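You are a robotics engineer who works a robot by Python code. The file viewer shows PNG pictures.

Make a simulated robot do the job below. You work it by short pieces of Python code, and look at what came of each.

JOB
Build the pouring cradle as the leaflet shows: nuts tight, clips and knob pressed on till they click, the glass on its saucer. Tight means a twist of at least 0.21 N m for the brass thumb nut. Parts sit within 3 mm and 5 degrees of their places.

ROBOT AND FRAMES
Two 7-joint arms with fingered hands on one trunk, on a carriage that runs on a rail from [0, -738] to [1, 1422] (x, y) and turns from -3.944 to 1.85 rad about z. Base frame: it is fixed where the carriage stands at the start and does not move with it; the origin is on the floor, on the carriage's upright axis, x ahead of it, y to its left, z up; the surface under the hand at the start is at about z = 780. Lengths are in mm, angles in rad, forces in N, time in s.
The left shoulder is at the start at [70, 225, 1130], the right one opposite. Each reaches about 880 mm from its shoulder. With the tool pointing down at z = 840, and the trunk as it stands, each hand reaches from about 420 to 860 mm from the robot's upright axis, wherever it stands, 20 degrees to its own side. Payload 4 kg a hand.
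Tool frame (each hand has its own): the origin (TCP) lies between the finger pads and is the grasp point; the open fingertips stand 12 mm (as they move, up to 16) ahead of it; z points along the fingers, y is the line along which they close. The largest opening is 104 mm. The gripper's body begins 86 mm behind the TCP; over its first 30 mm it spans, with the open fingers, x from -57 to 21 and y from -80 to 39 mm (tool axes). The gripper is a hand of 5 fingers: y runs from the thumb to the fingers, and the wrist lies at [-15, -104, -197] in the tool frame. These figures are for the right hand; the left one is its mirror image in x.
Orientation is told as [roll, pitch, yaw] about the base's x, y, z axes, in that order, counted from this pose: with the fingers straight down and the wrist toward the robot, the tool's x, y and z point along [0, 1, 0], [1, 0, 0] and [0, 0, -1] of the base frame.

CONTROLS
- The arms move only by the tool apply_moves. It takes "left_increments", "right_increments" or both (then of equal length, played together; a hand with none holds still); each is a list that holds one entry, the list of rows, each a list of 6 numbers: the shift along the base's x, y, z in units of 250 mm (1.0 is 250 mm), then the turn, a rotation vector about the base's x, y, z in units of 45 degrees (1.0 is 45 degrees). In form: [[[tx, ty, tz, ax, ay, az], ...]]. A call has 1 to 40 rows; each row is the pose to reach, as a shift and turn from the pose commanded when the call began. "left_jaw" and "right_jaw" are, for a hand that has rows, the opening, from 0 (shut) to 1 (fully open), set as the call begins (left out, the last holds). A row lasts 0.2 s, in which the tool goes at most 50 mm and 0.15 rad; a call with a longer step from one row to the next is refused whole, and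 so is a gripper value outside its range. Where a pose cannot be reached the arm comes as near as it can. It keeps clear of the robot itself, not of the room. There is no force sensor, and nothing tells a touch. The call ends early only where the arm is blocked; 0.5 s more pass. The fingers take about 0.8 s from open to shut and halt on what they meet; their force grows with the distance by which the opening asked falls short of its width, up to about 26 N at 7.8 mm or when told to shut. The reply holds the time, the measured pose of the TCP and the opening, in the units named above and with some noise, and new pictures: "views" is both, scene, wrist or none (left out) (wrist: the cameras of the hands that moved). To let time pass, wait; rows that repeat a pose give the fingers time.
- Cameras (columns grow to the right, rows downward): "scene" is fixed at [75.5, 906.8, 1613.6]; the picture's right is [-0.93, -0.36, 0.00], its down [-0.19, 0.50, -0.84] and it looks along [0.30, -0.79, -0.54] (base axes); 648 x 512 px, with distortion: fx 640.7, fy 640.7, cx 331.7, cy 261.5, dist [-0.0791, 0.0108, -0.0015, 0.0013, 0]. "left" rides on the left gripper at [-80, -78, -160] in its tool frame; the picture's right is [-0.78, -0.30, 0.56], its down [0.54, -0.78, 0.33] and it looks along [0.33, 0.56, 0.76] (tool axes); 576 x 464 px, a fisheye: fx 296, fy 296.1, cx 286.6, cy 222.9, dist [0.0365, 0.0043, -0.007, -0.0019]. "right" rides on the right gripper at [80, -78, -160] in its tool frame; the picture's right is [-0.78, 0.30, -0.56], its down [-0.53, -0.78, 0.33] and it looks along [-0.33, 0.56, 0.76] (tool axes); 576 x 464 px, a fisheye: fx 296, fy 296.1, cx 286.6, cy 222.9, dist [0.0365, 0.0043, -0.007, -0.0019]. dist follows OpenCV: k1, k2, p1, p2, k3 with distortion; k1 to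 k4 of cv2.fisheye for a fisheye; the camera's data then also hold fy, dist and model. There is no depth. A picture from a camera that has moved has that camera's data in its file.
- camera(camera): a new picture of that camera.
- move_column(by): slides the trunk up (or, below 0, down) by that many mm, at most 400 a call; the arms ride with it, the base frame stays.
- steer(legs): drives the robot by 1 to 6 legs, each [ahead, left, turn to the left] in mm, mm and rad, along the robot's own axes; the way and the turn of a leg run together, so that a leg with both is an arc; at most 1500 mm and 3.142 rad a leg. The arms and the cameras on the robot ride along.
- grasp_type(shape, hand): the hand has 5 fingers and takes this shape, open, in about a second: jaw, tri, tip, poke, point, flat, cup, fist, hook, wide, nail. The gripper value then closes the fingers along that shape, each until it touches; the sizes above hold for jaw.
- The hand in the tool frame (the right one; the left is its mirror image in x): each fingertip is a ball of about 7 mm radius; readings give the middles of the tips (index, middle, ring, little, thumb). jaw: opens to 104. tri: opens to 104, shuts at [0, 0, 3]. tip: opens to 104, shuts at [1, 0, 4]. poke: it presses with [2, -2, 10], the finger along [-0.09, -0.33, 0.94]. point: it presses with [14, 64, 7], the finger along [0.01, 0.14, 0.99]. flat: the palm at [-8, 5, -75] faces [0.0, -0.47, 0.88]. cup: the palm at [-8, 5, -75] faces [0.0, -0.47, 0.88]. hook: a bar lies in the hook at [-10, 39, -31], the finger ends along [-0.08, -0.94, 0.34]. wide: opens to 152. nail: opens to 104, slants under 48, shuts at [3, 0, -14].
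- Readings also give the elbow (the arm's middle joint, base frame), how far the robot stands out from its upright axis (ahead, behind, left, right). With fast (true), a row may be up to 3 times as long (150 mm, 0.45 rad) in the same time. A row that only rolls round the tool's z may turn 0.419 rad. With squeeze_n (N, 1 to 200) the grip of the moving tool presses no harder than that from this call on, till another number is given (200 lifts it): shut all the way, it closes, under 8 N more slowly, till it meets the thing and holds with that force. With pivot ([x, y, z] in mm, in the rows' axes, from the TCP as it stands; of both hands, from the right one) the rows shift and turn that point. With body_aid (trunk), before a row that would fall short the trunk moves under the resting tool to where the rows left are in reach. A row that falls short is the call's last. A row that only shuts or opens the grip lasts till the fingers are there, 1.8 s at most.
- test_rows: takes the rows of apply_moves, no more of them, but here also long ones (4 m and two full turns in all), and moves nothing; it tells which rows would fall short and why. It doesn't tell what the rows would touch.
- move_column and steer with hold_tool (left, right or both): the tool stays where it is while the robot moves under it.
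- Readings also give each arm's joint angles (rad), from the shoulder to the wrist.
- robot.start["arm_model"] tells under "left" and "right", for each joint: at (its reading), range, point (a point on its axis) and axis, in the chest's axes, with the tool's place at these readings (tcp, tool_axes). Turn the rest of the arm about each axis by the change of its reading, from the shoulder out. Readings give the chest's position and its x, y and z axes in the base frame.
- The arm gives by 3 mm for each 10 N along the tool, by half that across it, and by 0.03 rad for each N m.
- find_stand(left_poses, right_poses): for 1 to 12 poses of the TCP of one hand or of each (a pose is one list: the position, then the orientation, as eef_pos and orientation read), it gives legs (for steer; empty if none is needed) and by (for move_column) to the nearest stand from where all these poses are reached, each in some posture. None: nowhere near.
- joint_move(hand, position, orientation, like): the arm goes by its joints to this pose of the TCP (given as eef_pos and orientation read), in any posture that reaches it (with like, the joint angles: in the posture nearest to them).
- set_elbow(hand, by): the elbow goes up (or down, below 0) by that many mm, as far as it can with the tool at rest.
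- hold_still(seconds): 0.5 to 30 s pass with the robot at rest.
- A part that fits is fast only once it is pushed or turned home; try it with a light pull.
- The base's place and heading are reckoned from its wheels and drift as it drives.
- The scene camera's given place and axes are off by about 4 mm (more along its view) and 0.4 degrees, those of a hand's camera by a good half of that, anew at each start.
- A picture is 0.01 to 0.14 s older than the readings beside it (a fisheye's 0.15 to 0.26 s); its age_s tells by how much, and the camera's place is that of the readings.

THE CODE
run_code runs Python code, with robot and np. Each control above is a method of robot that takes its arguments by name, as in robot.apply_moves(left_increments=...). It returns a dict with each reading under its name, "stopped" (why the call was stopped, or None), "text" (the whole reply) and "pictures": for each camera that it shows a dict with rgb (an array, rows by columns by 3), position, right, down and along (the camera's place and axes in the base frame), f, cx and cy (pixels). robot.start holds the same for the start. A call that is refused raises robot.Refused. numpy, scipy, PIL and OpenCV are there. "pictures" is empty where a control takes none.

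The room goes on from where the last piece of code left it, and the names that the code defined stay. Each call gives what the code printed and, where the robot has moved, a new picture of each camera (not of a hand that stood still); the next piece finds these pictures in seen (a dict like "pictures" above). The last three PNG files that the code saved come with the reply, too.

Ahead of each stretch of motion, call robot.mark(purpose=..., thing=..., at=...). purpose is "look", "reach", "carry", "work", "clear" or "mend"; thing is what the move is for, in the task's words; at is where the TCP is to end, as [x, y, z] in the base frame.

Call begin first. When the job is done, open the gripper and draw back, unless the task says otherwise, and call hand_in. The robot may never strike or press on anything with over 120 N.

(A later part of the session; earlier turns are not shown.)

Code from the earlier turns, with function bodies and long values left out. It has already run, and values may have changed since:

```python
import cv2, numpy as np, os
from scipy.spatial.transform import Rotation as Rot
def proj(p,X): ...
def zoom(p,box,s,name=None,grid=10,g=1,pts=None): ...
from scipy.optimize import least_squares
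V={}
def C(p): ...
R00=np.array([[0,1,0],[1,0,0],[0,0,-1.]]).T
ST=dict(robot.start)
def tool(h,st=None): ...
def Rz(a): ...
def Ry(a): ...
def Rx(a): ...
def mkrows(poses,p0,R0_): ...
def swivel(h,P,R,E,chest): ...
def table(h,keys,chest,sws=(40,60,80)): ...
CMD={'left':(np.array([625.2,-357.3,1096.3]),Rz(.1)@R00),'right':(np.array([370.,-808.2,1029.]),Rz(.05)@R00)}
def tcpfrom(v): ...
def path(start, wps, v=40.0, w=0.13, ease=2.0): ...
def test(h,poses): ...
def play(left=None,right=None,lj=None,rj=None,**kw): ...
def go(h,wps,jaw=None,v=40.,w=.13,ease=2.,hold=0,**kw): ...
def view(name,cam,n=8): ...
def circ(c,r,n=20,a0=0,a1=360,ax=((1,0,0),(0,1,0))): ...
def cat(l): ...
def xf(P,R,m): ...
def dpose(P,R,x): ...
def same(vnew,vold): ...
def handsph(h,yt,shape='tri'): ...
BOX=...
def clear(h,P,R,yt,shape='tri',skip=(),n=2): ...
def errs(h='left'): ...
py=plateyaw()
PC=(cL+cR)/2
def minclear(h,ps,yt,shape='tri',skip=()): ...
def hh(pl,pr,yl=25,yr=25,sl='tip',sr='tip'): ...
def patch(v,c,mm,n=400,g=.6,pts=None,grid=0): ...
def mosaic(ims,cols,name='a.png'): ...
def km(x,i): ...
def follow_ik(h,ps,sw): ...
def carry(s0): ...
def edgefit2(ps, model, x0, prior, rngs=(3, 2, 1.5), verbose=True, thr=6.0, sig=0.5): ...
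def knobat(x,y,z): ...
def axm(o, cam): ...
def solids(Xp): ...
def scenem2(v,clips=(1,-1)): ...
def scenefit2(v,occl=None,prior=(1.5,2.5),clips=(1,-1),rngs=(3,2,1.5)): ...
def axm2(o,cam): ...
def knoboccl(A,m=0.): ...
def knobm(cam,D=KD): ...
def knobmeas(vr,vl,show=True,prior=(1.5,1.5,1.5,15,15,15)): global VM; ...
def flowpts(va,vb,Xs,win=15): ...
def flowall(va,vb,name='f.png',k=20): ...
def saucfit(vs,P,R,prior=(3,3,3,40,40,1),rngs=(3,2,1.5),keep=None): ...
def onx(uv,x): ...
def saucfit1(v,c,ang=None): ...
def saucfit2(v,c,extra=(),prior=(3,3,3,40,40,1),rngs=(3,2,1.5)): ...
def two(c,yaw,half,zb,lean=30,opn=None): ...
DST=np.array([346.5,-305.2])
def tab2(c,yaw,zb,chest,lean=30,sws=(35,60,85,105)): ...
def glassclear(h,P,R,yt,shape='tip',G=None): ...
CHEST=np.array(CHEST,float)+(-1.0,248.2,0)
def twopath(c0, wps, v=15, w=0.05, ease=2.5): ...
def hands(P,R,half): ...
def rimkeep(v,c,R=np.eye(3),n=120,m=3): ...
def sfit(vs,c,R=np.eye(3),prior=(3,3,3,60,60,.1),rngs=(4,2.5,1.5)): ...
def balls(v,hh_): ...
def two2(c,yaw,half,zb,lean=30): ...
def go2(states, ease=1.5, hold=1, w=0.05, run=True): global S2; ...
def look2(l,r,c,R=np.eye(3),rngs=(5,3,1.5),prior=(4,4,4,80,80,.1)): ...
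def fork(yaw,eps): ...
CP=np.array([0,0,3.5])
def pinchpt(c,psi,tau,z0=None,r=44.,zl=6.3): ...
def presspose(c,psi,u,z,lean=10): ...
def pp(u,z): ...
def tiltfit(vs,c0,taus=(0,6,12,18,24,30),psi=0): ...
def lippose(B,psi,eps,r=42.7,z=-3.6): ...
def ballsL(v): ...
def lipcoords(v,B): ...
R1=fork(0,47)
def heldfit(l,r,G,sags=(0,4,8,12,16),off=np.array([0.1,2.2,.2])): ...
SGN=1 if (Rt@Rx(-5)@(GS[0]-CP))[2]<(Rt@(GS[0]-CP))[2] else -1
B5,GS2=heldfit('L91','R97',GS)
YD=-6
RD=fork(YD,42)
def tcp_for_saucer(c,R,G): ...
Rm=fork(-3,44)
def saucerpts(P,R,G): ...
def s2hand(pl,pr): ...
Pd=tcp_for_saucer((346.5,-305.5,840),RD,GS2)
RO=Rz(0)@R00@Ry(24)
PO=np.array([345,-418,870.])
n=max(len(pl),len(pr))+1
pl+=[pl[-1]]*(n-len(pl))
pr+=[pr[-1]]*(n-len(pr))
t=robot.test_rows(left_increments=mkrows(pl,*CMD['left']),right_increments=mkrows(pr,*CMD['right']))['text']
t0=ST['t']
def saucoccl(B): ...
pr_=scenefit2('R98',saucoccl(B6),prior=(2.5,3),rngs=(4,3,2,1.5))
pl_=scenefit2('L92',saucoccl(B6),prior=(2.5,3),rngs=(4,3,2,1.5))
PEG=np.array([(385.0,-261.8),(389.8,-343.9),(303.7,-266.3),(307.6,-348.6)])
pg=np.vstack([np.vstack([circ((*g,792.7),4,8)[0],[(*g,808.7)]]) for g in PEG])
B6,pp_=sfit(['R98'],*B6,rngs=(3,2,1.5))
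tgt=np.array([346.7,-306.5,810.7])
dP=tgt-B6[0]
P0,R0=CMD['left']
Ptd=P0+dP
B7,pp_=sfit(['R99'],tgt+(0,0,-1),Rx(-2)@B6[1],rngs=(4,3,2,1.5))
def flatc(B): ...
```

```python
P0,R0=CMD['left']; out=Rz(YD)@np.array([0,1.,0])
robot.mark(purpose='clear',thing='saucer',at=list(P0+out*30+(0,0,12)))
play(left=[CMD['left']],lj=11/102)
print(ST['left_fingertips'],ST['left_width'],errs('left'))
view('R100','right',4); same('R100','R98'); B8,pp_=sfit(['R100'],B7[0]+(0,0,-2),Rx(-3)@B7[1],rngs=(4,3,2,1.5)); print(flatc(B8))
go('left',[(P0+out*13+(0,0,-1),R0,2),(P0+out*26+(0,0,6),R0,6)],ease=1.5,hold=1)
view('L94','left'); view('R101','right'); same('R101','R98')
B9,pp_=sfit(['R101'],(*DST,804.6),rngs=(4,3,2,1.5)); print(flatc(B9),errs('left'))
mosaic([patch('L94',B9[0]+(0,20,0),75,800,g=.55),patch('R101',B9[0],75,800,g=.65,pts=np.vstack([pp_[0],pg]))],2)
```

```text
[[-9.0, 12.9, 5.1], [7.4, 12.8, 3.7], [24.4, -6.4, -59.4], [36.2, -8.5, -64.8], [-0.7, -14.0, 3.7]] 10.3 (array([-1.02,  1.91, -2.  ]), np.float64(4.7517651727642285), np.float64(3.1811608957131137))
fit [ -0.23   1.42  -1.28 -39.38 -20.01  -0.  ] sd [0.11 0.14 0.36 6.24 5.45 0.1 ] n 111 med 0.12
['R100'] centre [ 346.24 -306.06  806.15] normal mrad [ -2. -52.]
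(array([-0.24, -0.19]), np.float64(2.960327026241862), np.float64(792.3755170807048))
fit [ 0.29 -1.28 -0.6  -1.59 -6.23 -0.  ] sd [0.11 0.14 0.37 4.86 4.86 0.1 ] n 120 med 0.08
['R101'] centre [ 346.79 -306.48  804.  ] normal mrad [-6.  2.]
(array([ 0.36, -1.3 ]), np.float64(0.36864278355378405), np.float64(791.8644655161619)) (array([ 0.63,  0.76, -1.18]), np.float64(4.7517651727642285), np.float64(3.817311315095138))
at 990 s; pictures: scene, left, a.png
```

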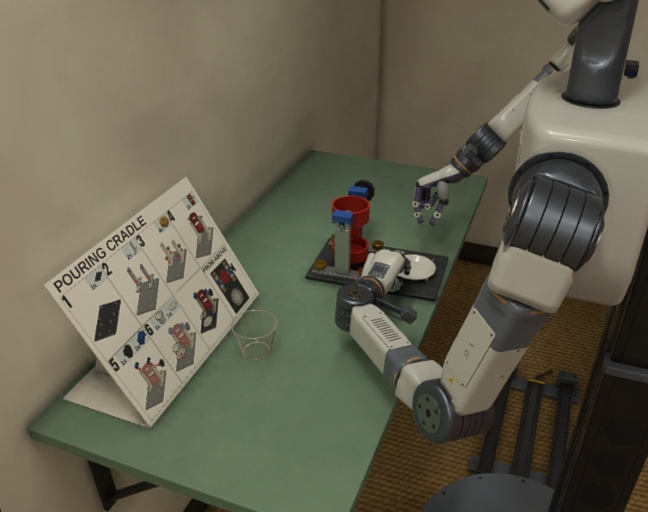

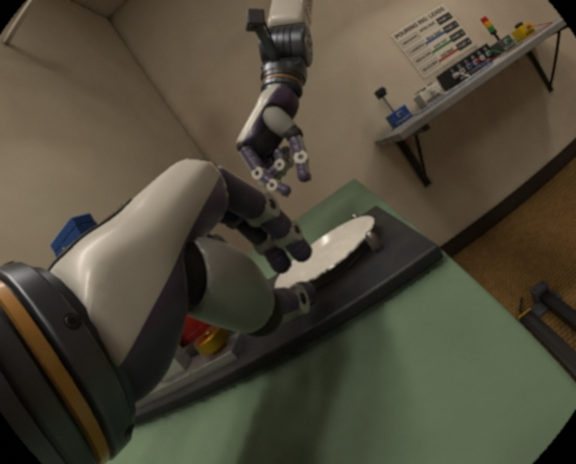

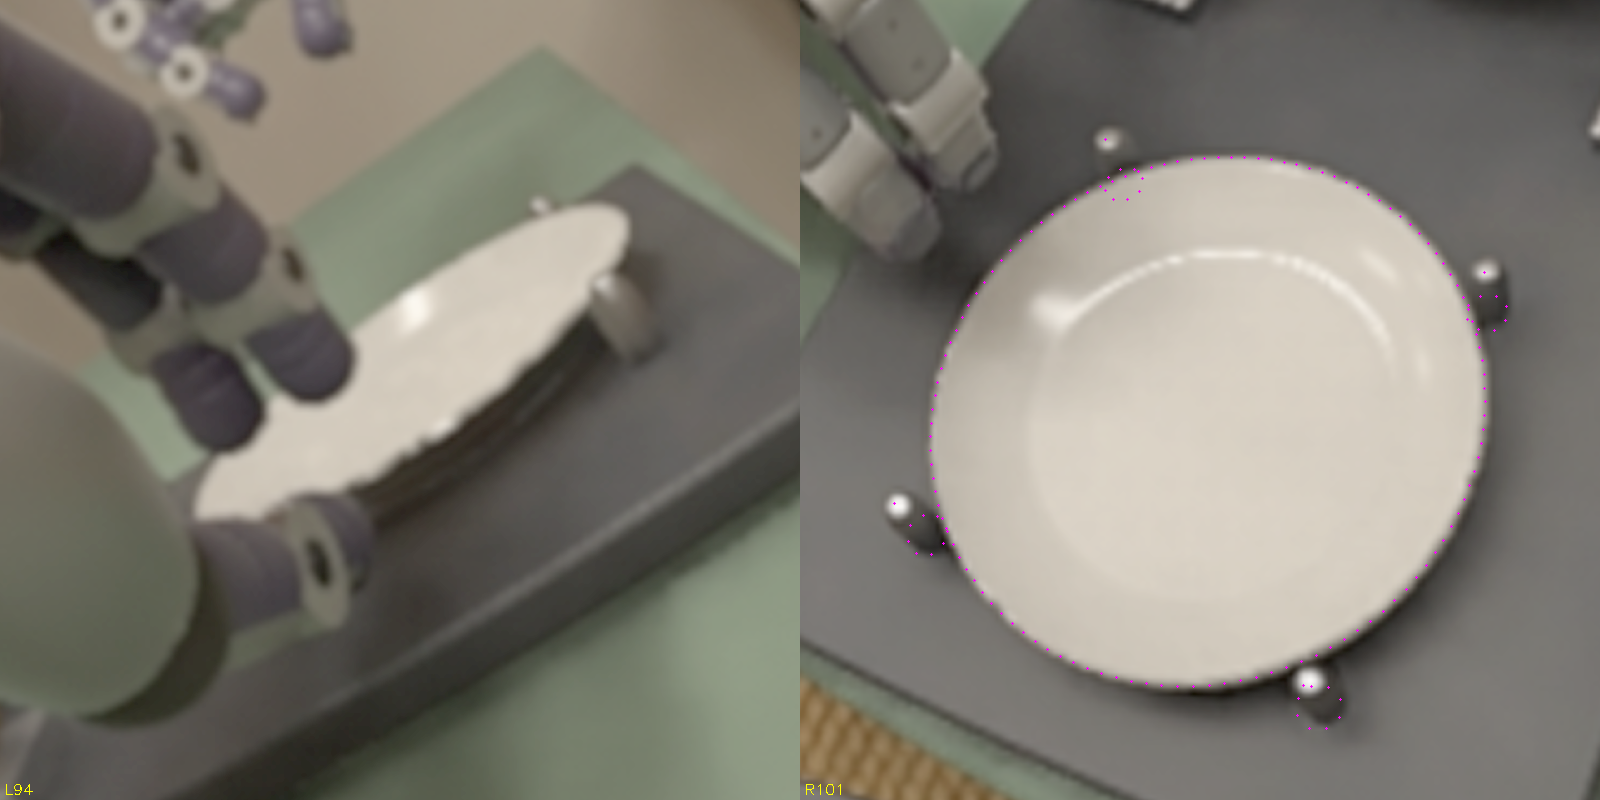

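```python
SFIN=B9[0].copy()
GL=np.array([563.6,61.2,849.5,43.7]); GD=17.; WS=np.degrees(np.arctan2(68,43.7-26.3)); print(WS)
def glasspinch(c,zrim,psi,eps=WS):
    R=fork(psi,eps); return np.array([c[0],c[1],zrim-GD])+Rz(psi)@np.array([0,43.7-GD/np.tan(np.radians(WS)),0])-R@CP,R
for psi in (10,25,40): table('left',[('pick%d'%psi,*glasspinch(GL,849.5,psi))],CHEST,(20,35,50,65))
for psi in (-6,10,25):
    P,R=glasspinch(DST,864.5,psi,69); table('left',[('put%d'%psi,P,R)],CHEST,(20,35,50,65)); print('   ',clear('left',P,R,19,'tri',n=2),hh([(P,R)],[CMD['right']],19,13,'tri','tip'))
print(swivel('left',*CMD['left'],np.array(ST['left_elbow']),CHEST))
PG_,RG_=glasspinch(GL,849.5,25); P0,R0=CMD['left']
pl=path(CMD['left'],[(P0+(2,22,28),R0,22),((400,-110,890),fork(6,58),42),((495,40,892),fork(21,72),42),(PG_-RG_[:,2]*45,RG_,28)],w=.11,ease=2)
print(len(pl),test('left',pl+[(PG_,RG_)])); print([clear('left',*p,19,'tri',n=1) for p in pl[:7]]); print([glassclear('left',*p,19,'tri')[0] for p in pl])
X,r,nm=handsph('left',19,'tri'); print((X@RG_.T+PG_+r[:,None]).max(0),glassclear('left',PG_,RG_,19,'tri'))
```

```text
75.64698972764833
 pick10  |  0.5  0.3 -0.2  1.4  1.2 -1.5 -1.2 z943 m0.5 |  0.5  0.4 -0.4  1.4  1.4 -1.3 -1.2 z964 m0.7 |  0.6  0.6 -0.6  1.4  1.6 -1.2 -1.1 z995 m0.8 |  0.7  0.7 -0.9  1.4  1.8 -1.0 -1.2 z1034 m1.0
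 pick25  |  0.3  0.3 -0.1  1.6  1.0 -1.4 -1.0 z922 m0.7 |  0.4  0.5 -0.3  1.6  1.2 -1.2 -0.9 z946 m0.8 |  0.4  0.6 -0.6  1.6  1.3 -1.0 -0.8 z980 m0.9 |  0.6  0.8 -0.8  1.6  1.5 -0.8 -0.8 z1023 m0.9
 pick40  |  0.2  0.3 -0.2  1.8  0.9 -1.2 -0.7 z911 m0.7 |  0.2  0.5 -0.4  1.8  1.0 -1.0 -0.5 z937 m0.7 |  0.4  0.7 -0.6  1.8  1.0 -0.8 -0.4 z975 m0.7 |  0.5  0.8 -0.9  1.8  1.1 -0.7 -0.2 z1021 m0.7
  put-6  |  0.4 -0.0 -1.0  1.6  1.0 -1.1 -0.7 z922 m0.4 |  0.6  0.1 -1.2  1.6  1.1 -0.9 -0.6 z948 m0.5 |  0.8  0.1 -1.4  1.6  1.2 -0.7 -0.5 z983 m0.5 |  0.9  0.1 -1.6  1.6  1.2 -0.5 -0.4 z1028 m0.6
    37.7:gFL/thumb 41.6:ring/palm [110]
  put10  |  0.3  0.0 -1.1  1.8  0.6 -0.9 -0.3 z912 m0.4 |  0.5  0.1 -1.3  1.8  0.6 -0.8 -0.1 z938 m0.5 |  0.7  0.2 -1.5  1.8  0.6 -0.7  0.2 z976 m0.6 |  0.9  0.2 -1.6  1.8  0.5 -0.6  0.4 z1012 m0.6
    39.2:gNL/thumb 41.7:plate/thumb [112]
  put25  |  0.3  0.0 -1.2  1.9  0.2 -0.9  0.2 z905 m0.4 |  0.5  0.1 -1.4  1.9  0.1 -0.9  0.4 z930 m0.5 |  0.7  0.1 -1.5  1.9  0.1 -0.9  0.7 z967 m0.5 |  0.9  0.1 -1.7  1.9  0.1 -0.8  1.0 z1014 m0.5
    30.5:gNL/thumb 41.7:plate/thumb [111]
15.740691337517426
14 every row is in reach
['11.2:plate/thumb', '23.9:plate/thumb', '46.3:plate/thumb', '64.7:table/thumb', '78.2:table/thumb', '87.4:table/thumb', '91.0:table/thumb']
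[np.float64(86.2), np.float64(84.8), np.float64(87.1), np.float64(98.3), np.float64(116.9), np.float64(131.3), np.float64(119.2), np.float64(90.8), np.float64(61.5), np.float64(38.9), np.float64(27.7), np.float64(23.1), np.float64(24.2), np.float64(26.0)]
[ 607.92  301.56 1062.96] (np.float64(10.9), 'thumb')
at 990 s; pictures: scene
```

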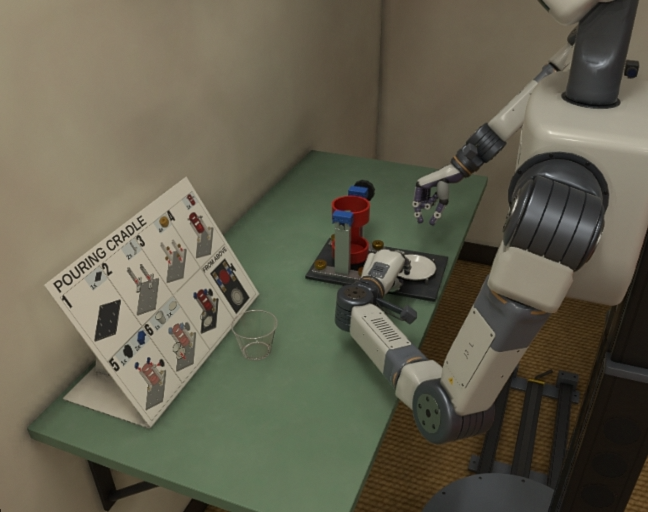

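```python
robot.mark(purpose='reach',thing='glass',at=list(PG_))
play(left=pl+[pl[-1]],lj=22/102)
print(ST['left_fingertips'],ST['left_elbow'],ST['left_joint angles'],errs('left'))
view('L95','left',16); view('S16','scene',16)
def gpts(B,n=48): return np.vstack([xf(*B,circ((0,0,0),43.7,n))[0],xf(*B,circ((0,0,-67.5),26.3,n*2//3))[0]])
BG=(GL[:3].copy(),np.eye(3))
mosaic([patch('L95',BG[0]-(0,0,30),70,800,g=.6,pts=gpts(BG)),patch('S16',BG[0]-(0,0,30),70,800,g=.8,pts=gpts(BG))],2)
```

```text
[[-8.5, 18.2, 5.2], [9.5, 18.5, 4.4], [25.2, -6.8, -55.7], [37.1, -8.3, -61.6], [0.3, -18.4, 2.5]] [205.7, 394.4, 996.1] [0.468, 0.686, -0.545, 1.698, 1.386, -1.031, -0.742] (array([-1.07,  0.99, -2.6 ]), np.float64(-1.0339011272258587), np.float64(-3.133598584573802))
at 993 s; pictures: scene, left, a.png
```

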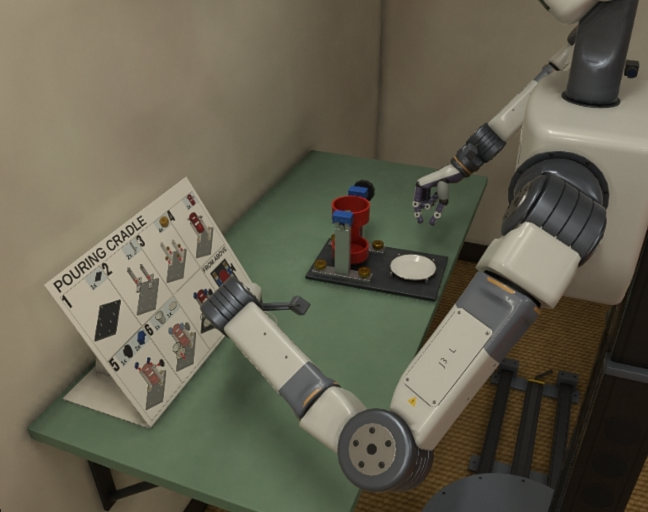

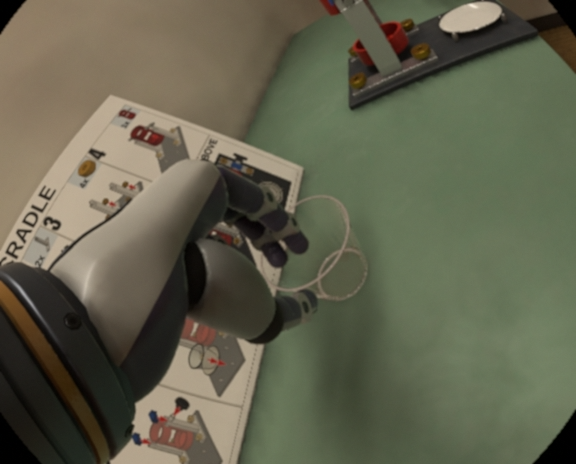

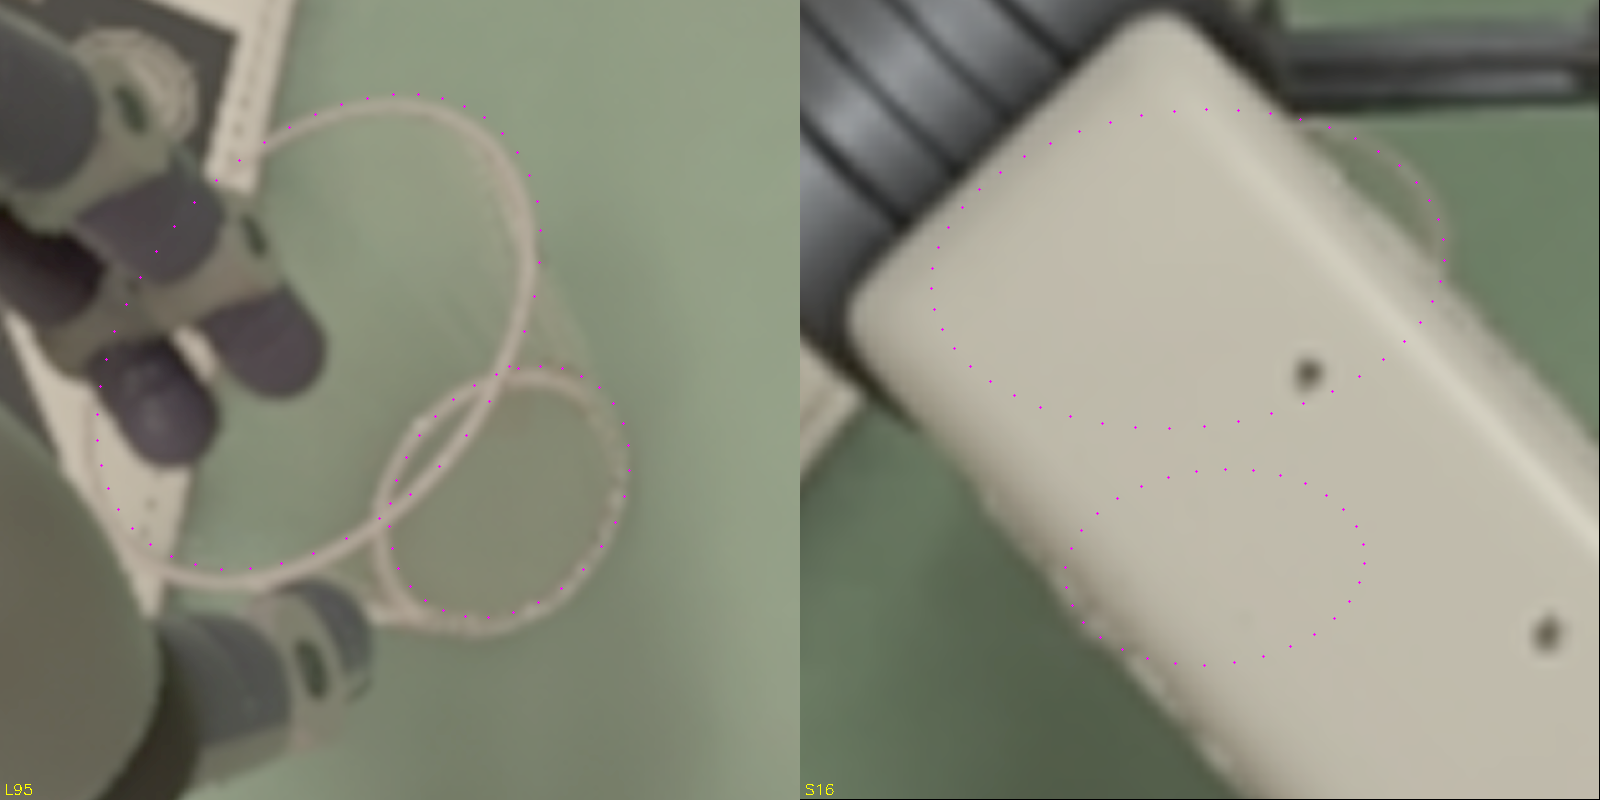

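```python
from scipy.ndimage import map_coordinates, gaussian_filter1d
def ridges(p,X,T,rng,thr):
    u=proj(p,X); t=proj(p,X+T)-u; t/=np.linalg.norm(t,axis=1)[:,None]; n=np.c_[-t[:,1],t[:,0]]
    im=p['rgb'].astype(np.float32); g=im[...,0]*.7+im[...,2]*.3; s=np.arange(-rng-4,rng+4.01,.25)
    prof=0
    for a in (-1,0,1):
        U=u[:,None]+n[:,None]*s[None,:,None]+t[:,None]*a; prof=prof+map_coordinates(g,[U[...,1],U[...,0]],order=3,mode='nearest')/3
    sm=gaussian_filter1d(prof,2,axis=1); k=10; r=np.minimum(sm[:,k:-k]-sm[:,:-2*k],sm[:,k:-k]-sm[:,2*k:]); r2=2*sm[:,k:-k]-sm[:,:-2*k]-sm[:,2*k:]; ss=s[k:-k]; m=np.abs(ss)<=rng
    r=r[:,m]; r2=r2[:,m]; ss=ss[m]; i=r2.argmax(1); j=np.arange(len(X)); ok=(r[j,i]>thr)&(i>0)&(i<len(ss)-1)&(u[:,0]>4)&(u[:,0]<im.shape[1]-4)&(u[:,1]>4)&(u[:,1]<im.shape[0]-4)
    ii=np.clip(i,1,len(ss)-2); a,b,c=r2[j,ii-1],r2[j,ii],r2[j,ii+1]; off=ss[ii]+.25*np.clip(.5*(a-c)/np.minimum(a-2*b+c,-1e-6),-1,1)
    return u+n*off[:,None],n,ok
GM=np.array([43.7,26.3,67.5])
def gmodel(gm): return cat([circ((0,0,0),gm[0],90),circ((0,0,-gm[2]),gm[1],54)])
def occl_hands(v,X,m=2):
    o=C(v)['position']; k=np.ones(len(X),bool); s=V[v]['st']
    for hh_ in ('left','right'):
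        Pt,Rt=tool(hh_,s); yt=max(np.abs(s[hh_+'_fingertips'][4][1]),6); S,r,_=handsph(hh_,yt,'tip' if s[hh_+'_shape']=='tip' else 'tri'); S=S@Rt.T+Pt; sel=np.linalg.norm(S-o,axis=1)>r+30
        d=X-o; L=np.linalg.norm(d,axis=1); d=d/L[:,None]; t=(S[sel]-o)@d.T; dist=np.sqrt(np.maximum(((S[sel]-o)**2).sum(1)[:,None]-t*t,0))
        k&=~((dist<r[sel][:,None]+m)&(t<L)&(t>0)).any(0)
    return k
def gfit(vs,P,R=np.eye(3),prior=(4,4,4,60,60,.1),rngs=(5,3,2,1.5),thr=4,shape=False,rimonly=False):
    x=np.zeros(9); pr=np.r_[prior,[2 if shape else 1e-3]*3]
    ks=[occl_hands(v,xf(P,R,gmodel(GM))[0])&((np.arange(144)<90)|(not rimonly)) for v in vs]
    mod=lambda x:xf(*dpose(P,R,x[:6]),gmodel(GM+x[6:]))
    for rg in rngs:
        E=[ridges(C(v),*mod(x),rg,thr) for v in vs]
        def f(x):
            X=mod(x)[0]; r=np.concatenate([(((proj(C(v),X)-e[0])*e[1]).sum(1)/.4)[e[2]&k] for v,e,k in zip(vs,E,ks)]); return np.r_[np.sign(r)*np.sqrt(np.log1p(r*r)),x/pr]
        s=least_squares(f,x); x=s.x
    sd=np.sqrt(np.diag(np.linalg.inv(s.jac.T@s.jac))); B=dpose(P,R,x[:6])
    print(vs,'rim',B[0].round(2),'foot',(B[0]-B[1][:,2]*68.3).round(2),'tilt mrad',(1e3*B[1][:2,2]).round(0),'sd',sd[:5].round(1),'n',[(int((e[2]&k)[:90].sum()),int((e[2]&k)[90:].sum())) for e,k in zip(E,ks)],'med %.2f'%(np.median(np.abs(s.fun[:-9]))*.4),(GM+x[6:]).round(2) if shape else '')
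    return B,[mod(x)[0][e[2]&k] for e,k in zip(E,ks)],GM+x[6:]
up=(4,4,4,.1,.1,.1)
_,_,gm=gfit(['L74','L75','L81','R87','S10'],GL[:3],prior=up,shape=True)
GM=gm
for v in ('L74','L75','L81','R87','L82','L83'): gfit([v],GL[:3],prior=up)
BG,pp_,_=gfit(['L95'],GL[:3],prior=up)
mosaic([patch('L95',BG[0]-(0,0,30),70,800,g=.6,pts=pp_[0])],1)
```

```text
['L74', 'L75', 'L81', 'R87', 'S10'] rim [563.49  60.68 849.4 ] foot [563.49  60.68 781.1 ] tilt mrad [-0.  0.] sd [0.1 0.1 0.1 0.1 0.1] n [(53, 41), (37, 40), (63, 34), (49, 43), (69, 46)] med 0.23 [43.53 26.06 67.24]
['L74'] rim [563.13  60.77 849.27] foot [563.13  60.77 780.97] tilt mrad [-0. -0.] sd [0.2 0.2 0.4 0.1 0.1] n [(52, 41)] med 0.10 
['L75'] rim [563.67  61.19 849.06] foot [563.67  61.19 780.76] tilt mrad [-0.  0.] sd [0.2 0.2 0.2 0.1 0.1] n [(37, 42)] med 0.10 
['L81'] rim [563.    62.01 851.27] foot [563.    62.01 782.97] tilt mrad [0. 0.] sd [0.2 0.5 0.4 0.1 0.1] n [(62, 39)] med 0.09 
['R87'] rim [563.67  60.61 849.49] foot [563.67  60.61 781.19] tilt mrad [0. 0.] sd [0.5 0.4 0.6 0.1 0.1] n [(49, 43)] med 0.08 
['L82'] rim [562.99  60.96 850.96] foot [562.99  60.96 782.66] tilt mrad [0. 0.] sd [0.2 0.4 0.4 0.1 0.1] n [(62, 45)] med 0.08 
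['L83'] rim [564.63  60.25 849.88] foot [564.64  60.25 781.58] tilt mrad [-0.  0.] sd [0.3 0.5 0.3 0.1 0.1] n [(48, 37)] med 0.24 
['L95'] rim [564.42  64.36 851.13] foot [564.42  64.36 782.83] tilt mrad [0. 0.] sd [0.2 0.2 0.3 0.1 0.1] n [(46, 48)] med 0.15
at 993 s; pictures: a.png
```

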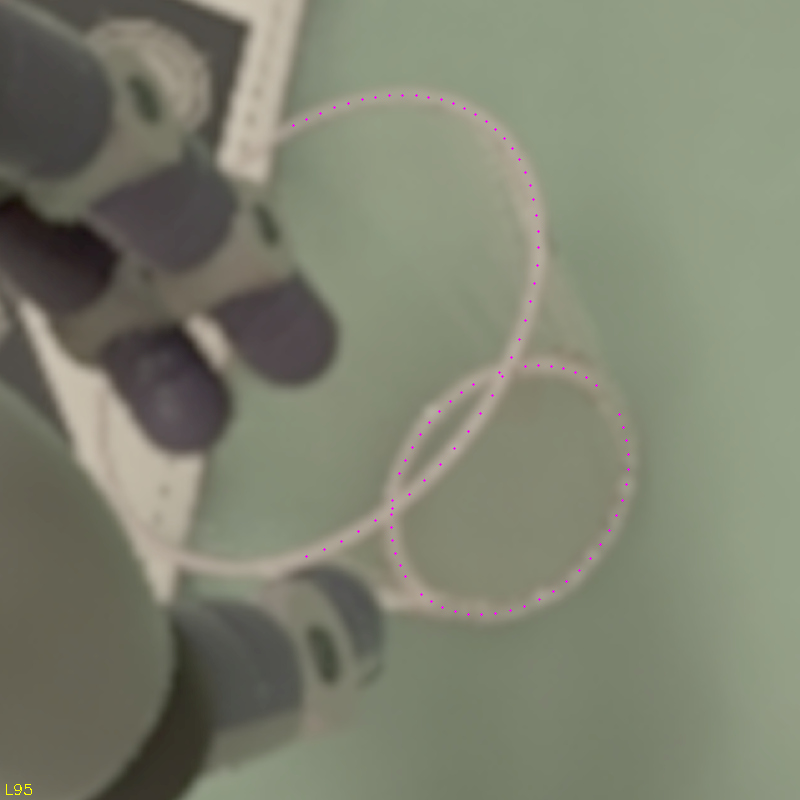

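```python
Pt,Rt=tcpfrom('L95'); Pw,RG_=glasspinch(BG[0],BG[0][2],25); Pw=Pw+Rz(25)@np.array([0,-.6,0])
PG_=CMD['left'][0]+(Pw-Pt); print(Pt-CMD['left'][0],PG_)
go('left',[(PG_-RG_[:,2]*25,RG_,12),(PG_,RG_,9)],ease=2,hold=1)
view('L96','left',12)
BG2,pp_,_=gfit(['L96'],BG[0],prior=up)
def wallcoords(v,B):
    bl=ballsL(v); q=(bl-B[0])@B[1]; rr=np.hypot(q[:,0],q[:,1]); w=np.radians(WS); print('depth',(-q[:,2]).round(1),'normal',((rr-GM[0])*np.sin(w)-q[:,2]*np.cos(w)).round(1)); return bl
bl=wallcoords('L96',BG2); print(errs('left'))
mosaic([patch('L96',BG2[0]-(0,0,25),70,800,g=.6,pts=np.vstack([pp_[0],bl]))],1)
```

```text
[-1.5   0.64 -2.56] [549.17  99.63 840.08]
['L96'] rim [563.83  61.76 849.93] foot [563.83  61.76 781.63] tilt mrad [ 0. -0.] sd [0.2 0.2 0.3 0.1 0.1] n [(43, 34)] med 0.12 
depth [11.6 10.7 18.3] normal [-17.8 -15.3  18.3]
(array([ 0.48,  0.48, -1.29]), np.float64(-2.7828524957581147), np.float64(-3.3322258898025905))
at 995 s; pictures: scene, left, a.png
```

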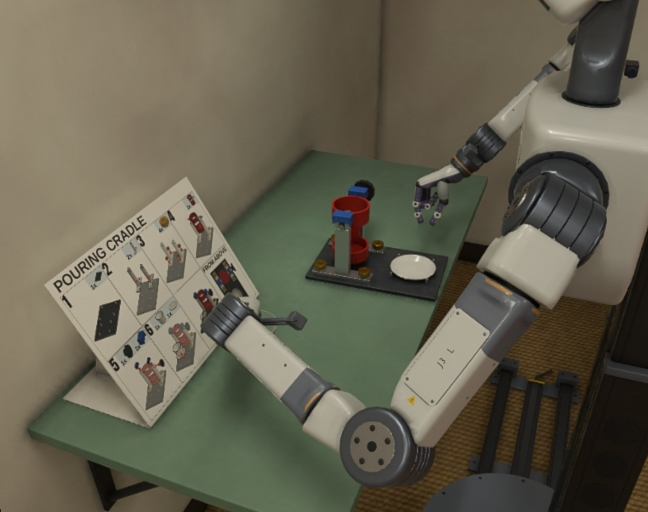

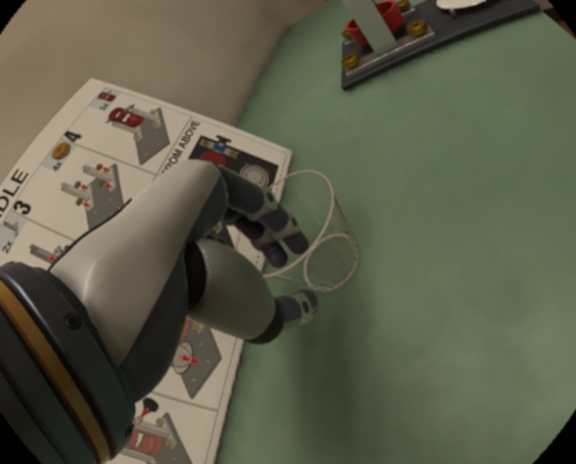

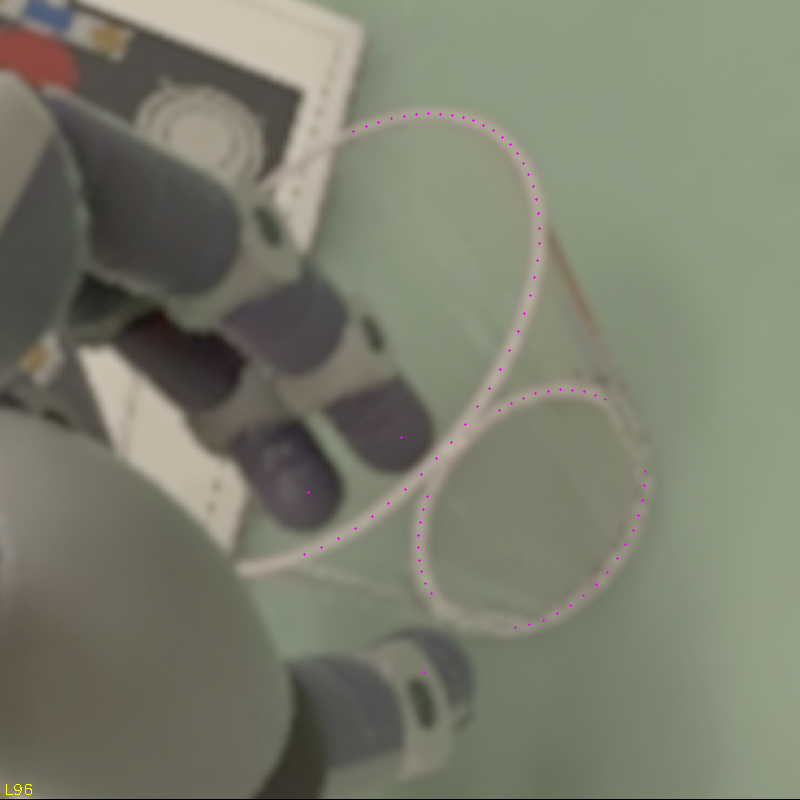

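```python
Pt,Rt=tcpfrom('L96'); Pw,_=glasspinch(BG2[0],BG2[0][2],25); d=Pw+Rz(25)@np.array([0,-.6,0])-Pt; print(d@RG_)
PG_=CMD['left'][0]+d
go('left',[(PG_,RG_)],v=4,ease=1)
play(left=[CMD['left']],lj=0.,squeeze_n=18)
play(left=[CMD['left']])
print(ST['left_fingertips'],ST['left_width'],errs('left'))
view('L97','left',12)
BG3,pp_,_=gfit(['L97'],BG2[0]); bl=wallcoords('L97',BG3)
mosaic([patch('L97',BG3[0]-(0,0,25),70,800,g=.6,pts=np.vstack([pp_[0],bl]))],1)
```

```text
[-3.38  0.22  2.57]
[[-8.4, 3.3, 3.7], [8.7, 6.3, 2.7], [25.1, -5.5, -64.2], [37.7, -5.6, -69.0], [0.0, -7.8, 3.5]] 0.0 (array([-0.08,  1.17, -1.6 ]), np.float64(-0.7828609271187663), np.float64(-2.149005868557418))
['L97'] rim [558.6   64.91 851.18] foot [559.21  65.83 782.89] tilt mrad [ -9. -14.] sd [0.2 0.3 0.3 1.6 2. ] n [(43, 29)] med 0.10 
depth [18.1 16.6 20.9] normal [-6.7 -8.1  3.9]
at 998 s; pictures: scene, left, a.png
```

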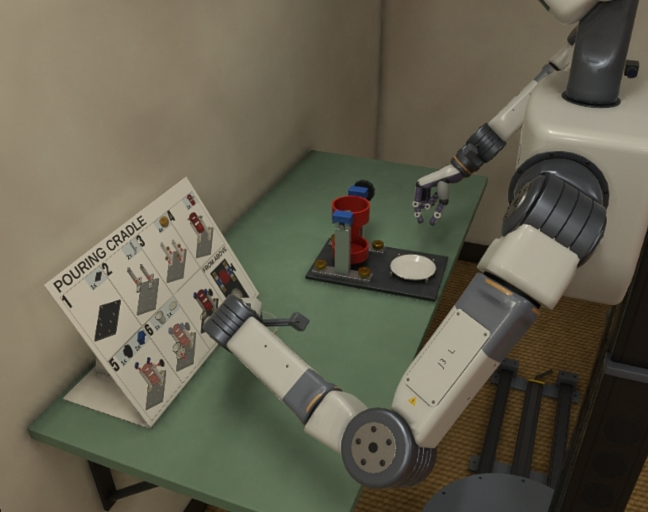

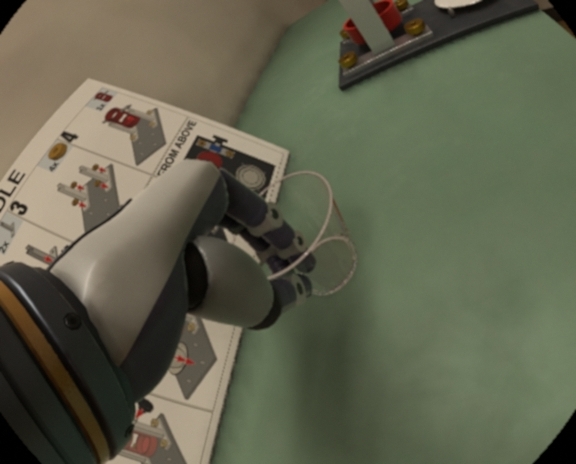

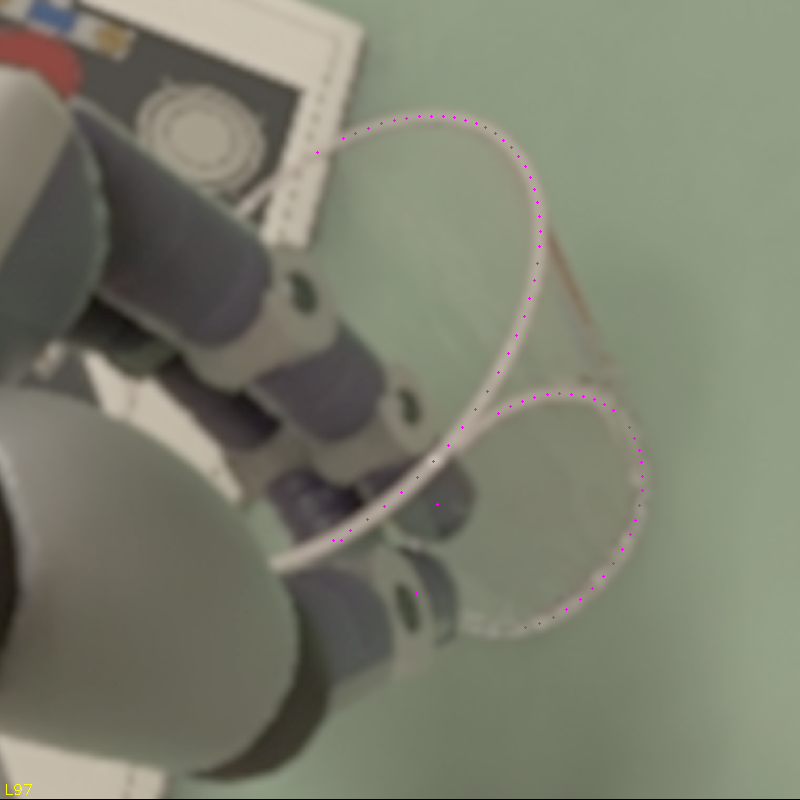

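```python
robot.mark(purpose='carry',thing='glass',at=list(glasspinch(DST,864.5,8,70)[0]))
pin=CMD['left'][0]+CMD['left'][1]@CP; R1=fork(25,WS-5)
go('left',[(pin+(0,0,15)-R1@CP,R1,4)],w=.04,ease=2,hold=2)
print(ST['left_fingertips'],ST['left_width'],errs('left'))
view('L98','left',12)
Pt0,Rt0=tcpfrom('L97'); GG=(Rt0.T@(BG3[0]-Pt0),Rt0.T@BG3[1])
def gheld(v,G,sags=(-2,0,2,4,6,8,10,13,16),extra=()):
    Pt,Rt=tcpfrom(v); best=None
    for sg in sags:
        Rs=Rx(-sg*SGN); c=Pt+Rt@(CP+Rs@(G[0]-CP)); R=Rt@Rs@G[1]; X,T=xf(c,R,gmodel(GM)); sc=(ridges(C(v),X,T,1.5,6)[2]&occl_hands(v,X)).sum()
        if best is None or sc>best[0]: best=(sc,c,R,sg)
    print('start sag',best[3],best[0]); B,pp,_=gfit([v]+list(extra),best[1],best[2],rngs=(3,2,1.5)); bl=wallcoords(v,B); G2=(Rt.T@(B[0]-Pt),Rt.T@B[1]); n_=G2[1][:,2]
    print('in hand',G2[0].round(1),'wall angle in hand %.1f roll %.1f'%(np.degrees(np.arctan2(-n_[2],n_[1])),np.degrees(np.arcsin(n_[0])))); return B,G2,pp
n_=GG[1][:,2]; print('before',GG[0].round(1),np.degrees(np.arctan2(-n_[2],n_[1])))
BG4,GG2,pp_=gheld('L98',GG)
mosaic([patch('L98',BG4[0]-(0,0,25),70,800,g=.6,pts=pp_[0])],1)
```

```text
[[-8.4, 3.3, 3.7], [8.7, 6.3, 2.7], [24.8, -5.0, -66.0], [38.2, -4.0, -69.4], [0.0, -7.8, 3.5]] 0.0 (array([-0.84,  0.01, -1.77]), np.float64(1.7937632557457708), np.float64(-1.9239911940627423))
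before [-2.8 38.4 -5.6] 74.78446828726157
start sag 2 65
['L98'] rim [557.39  64.69 867.94] foot [560.03  61.92 799.75] tilt mrad [-39.  41.] sd [0.2 0.3 0.3 1.7 2. ] n [(39, 27)] med 0.08 
depth [17.9 16.3 20.9] normal [-6.8 -8.   3.9]
in hand [-3.1 38.5 -4.6] wall angle in hand 73.5 roll -0.9
at 1000 s; pictures: scene, left, a.png
```

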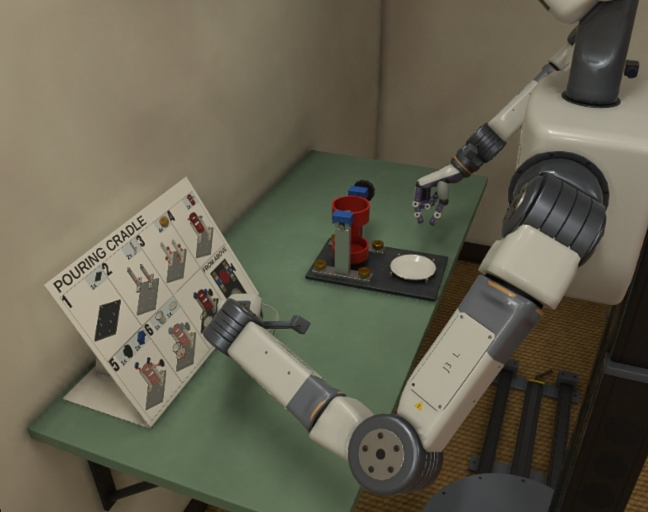

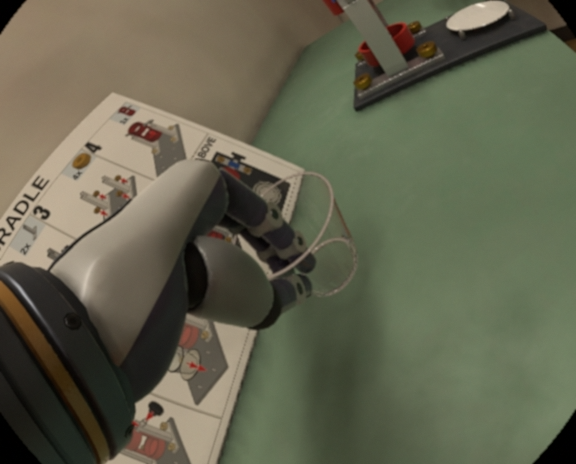

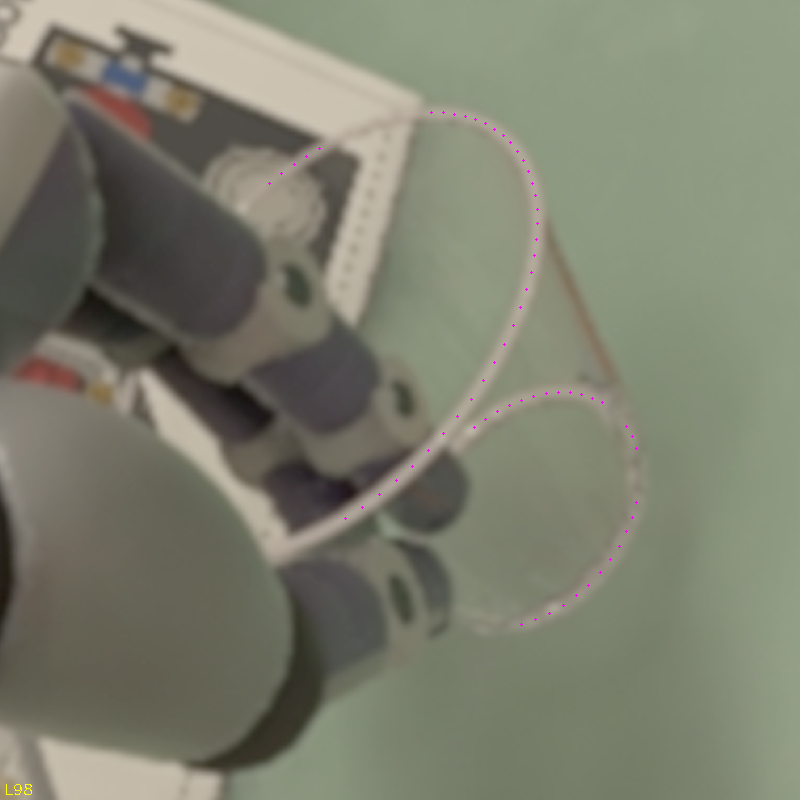

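```python
def upright(psi,G):
    R=fork(psi,73.5); n_=R@G[1][:,2]; ax=np.cross(n_,(0,0,1.)); return Rot.from_rotvec(ax/np.linalg.norm(ax)*np.arcsin(np.linalg.norm(ax))).as_matrix()@R
def foot2tcp(f,psi,G):
    R=upright(psi,G); return np.array(f,float)+(0,0,68.3)-R@G[0],R
GT=(DST+SFIN[:2])/2; print(GT)
pl=path(CMD['left'],[foot2tcp((500,15,822),21,GG2)+(26,),foot2tcp((378,-130,832),11,GG2)+(36,),foot2tcp((348,-255,830),5,GG2)+(32,),foot2tcp((*GT,822),4,GG2)+(20,)],w=.05,ease=3)
def gl2box(P,R):
    B=(P+R@GG2[0],R@GG2[1]); X=(xf(*B,gmodel(GM+(1.2,1.2,1)))[0]-PC)@Rz(py); o=[]
    for k,(c,hs) in BOX.items():
        d=np.abs(X-c)-hs; o.append((round((np.linalg.norm(np.clip(d,0,None),axis=1)+np.minimum(d.max(1),0)).min()),k))
    return min(o)
print(len(pl),[gl2box(*p) for p in pl]); print(minclear('left',pl,7,'tri'),hh(pl[-1:],[CMD['right']],7,13,'tri','tip'))
t=test('left',pl); print(t); assert t.startswith('every')
play(left=pl+[pl[-1]]*2)
print(ST['left_fingertips'],ST['left_elbow'],ST['left_joint angles'],errs('left'))
view('L99','left',16); view('R102','right',16); same('R102','R98')
VM=3; pr_=scenefit2('R102',prior=(2.5,3),rngs=(2,1.5)); pl_=scenefit2('L99',prior=(2.5,3),rngs=(4,3,2,1.5)); VM=-1
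BG5,GG3,pp_=gheld('L99',GG2)
BG6,pq,_=gfit(['R102'],*BG5,rngs=(4,3,2,1.5))
BG7,pq,_=gfit(['L99','R102'],*BG5,rngs=(3,2,1.5))
mosaic([patch('L99',BG5[0]-(0,0,35),85,800,g=.6,pts=np.vstack([pq[0],pl_])),patch('R102',BG5[0]-(0,0,35),85,800,g=.65,pts=np.vstack([pq[1],pr_]))],2)
```

```text
[ 346.64 -305.84]
18 [(21, 'table'), (24, 'table'), (30, 'table'), (36, 'table'), (41, 'table'), (44, 'table'), (46, 'table'), (48, 'table'), (49, 'table'), (50, 'table'), (44, 'plate'), (38, 'plate'), (26, 'gFL'), (21, 'gFL'), (20, 'gFL'), (23, 'gFL'), (27, 'gFL'), (28, 'gFR')]
45.0:ring/curl [116]
every row is in reach
[[-8.0, 5.4, 3.9], [8.7, 6.3, 2.7], [24.8, -5.0, -66.0], [38.2, -4.0, -69.4], [0.0, -7.8, 3.5]] [231.8, 167.6, 930.4] [0.461, -0.007, -1.058, 1.745, 0.735, -1.063, -0.337] (array([-0.91,  0.91, -0.11]), np.float64(-0.5595276423864699), np.float64(-2.0634720314210524))
R102 dv [-0.32 -0.71  2.61  0.5  -2.02 -1.21] n 350 med 0.26
L99 dv [-1.02  0.98  2.35 -0.6   1.76 -1.38] n 105 med 0.23
start sag 4 21
['L99'] rim [ 351.41 -308.32  886.23] foot [ 351.55 -306.81  817.95] tilt mrad [ -2. -22.] sd [0.2 0.5 0.4 1.9 3.6] n [(46, 7)] med 0.06 
depth [15.5 14.4 19.4] normal [-6.6 -7.5  5.5]
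in hand [ 0.4 40.3 -1.1] wall angle in hand 71.8 roll -1.2
['R102'] rim [ 351.09 -307.01  886.67] foot [ 351.12 -304.67  818.41] tilt mrad [ -0. -34.] sd [0.1 0.1 0.2 1.9 1.9] n [(67, 21)] med 0.13 
['L99', 'R102'] rim [ 350.96 -307.16  887.02] foot [ 350.82 -305.13  818.75] tilt mrad [  2. -30.] sd [0.  0.  0.1 1.2 1.5] n [(45, 4), (67, 20)] med 0.12
at 1004 s; pictures: scene, left, a.png
```

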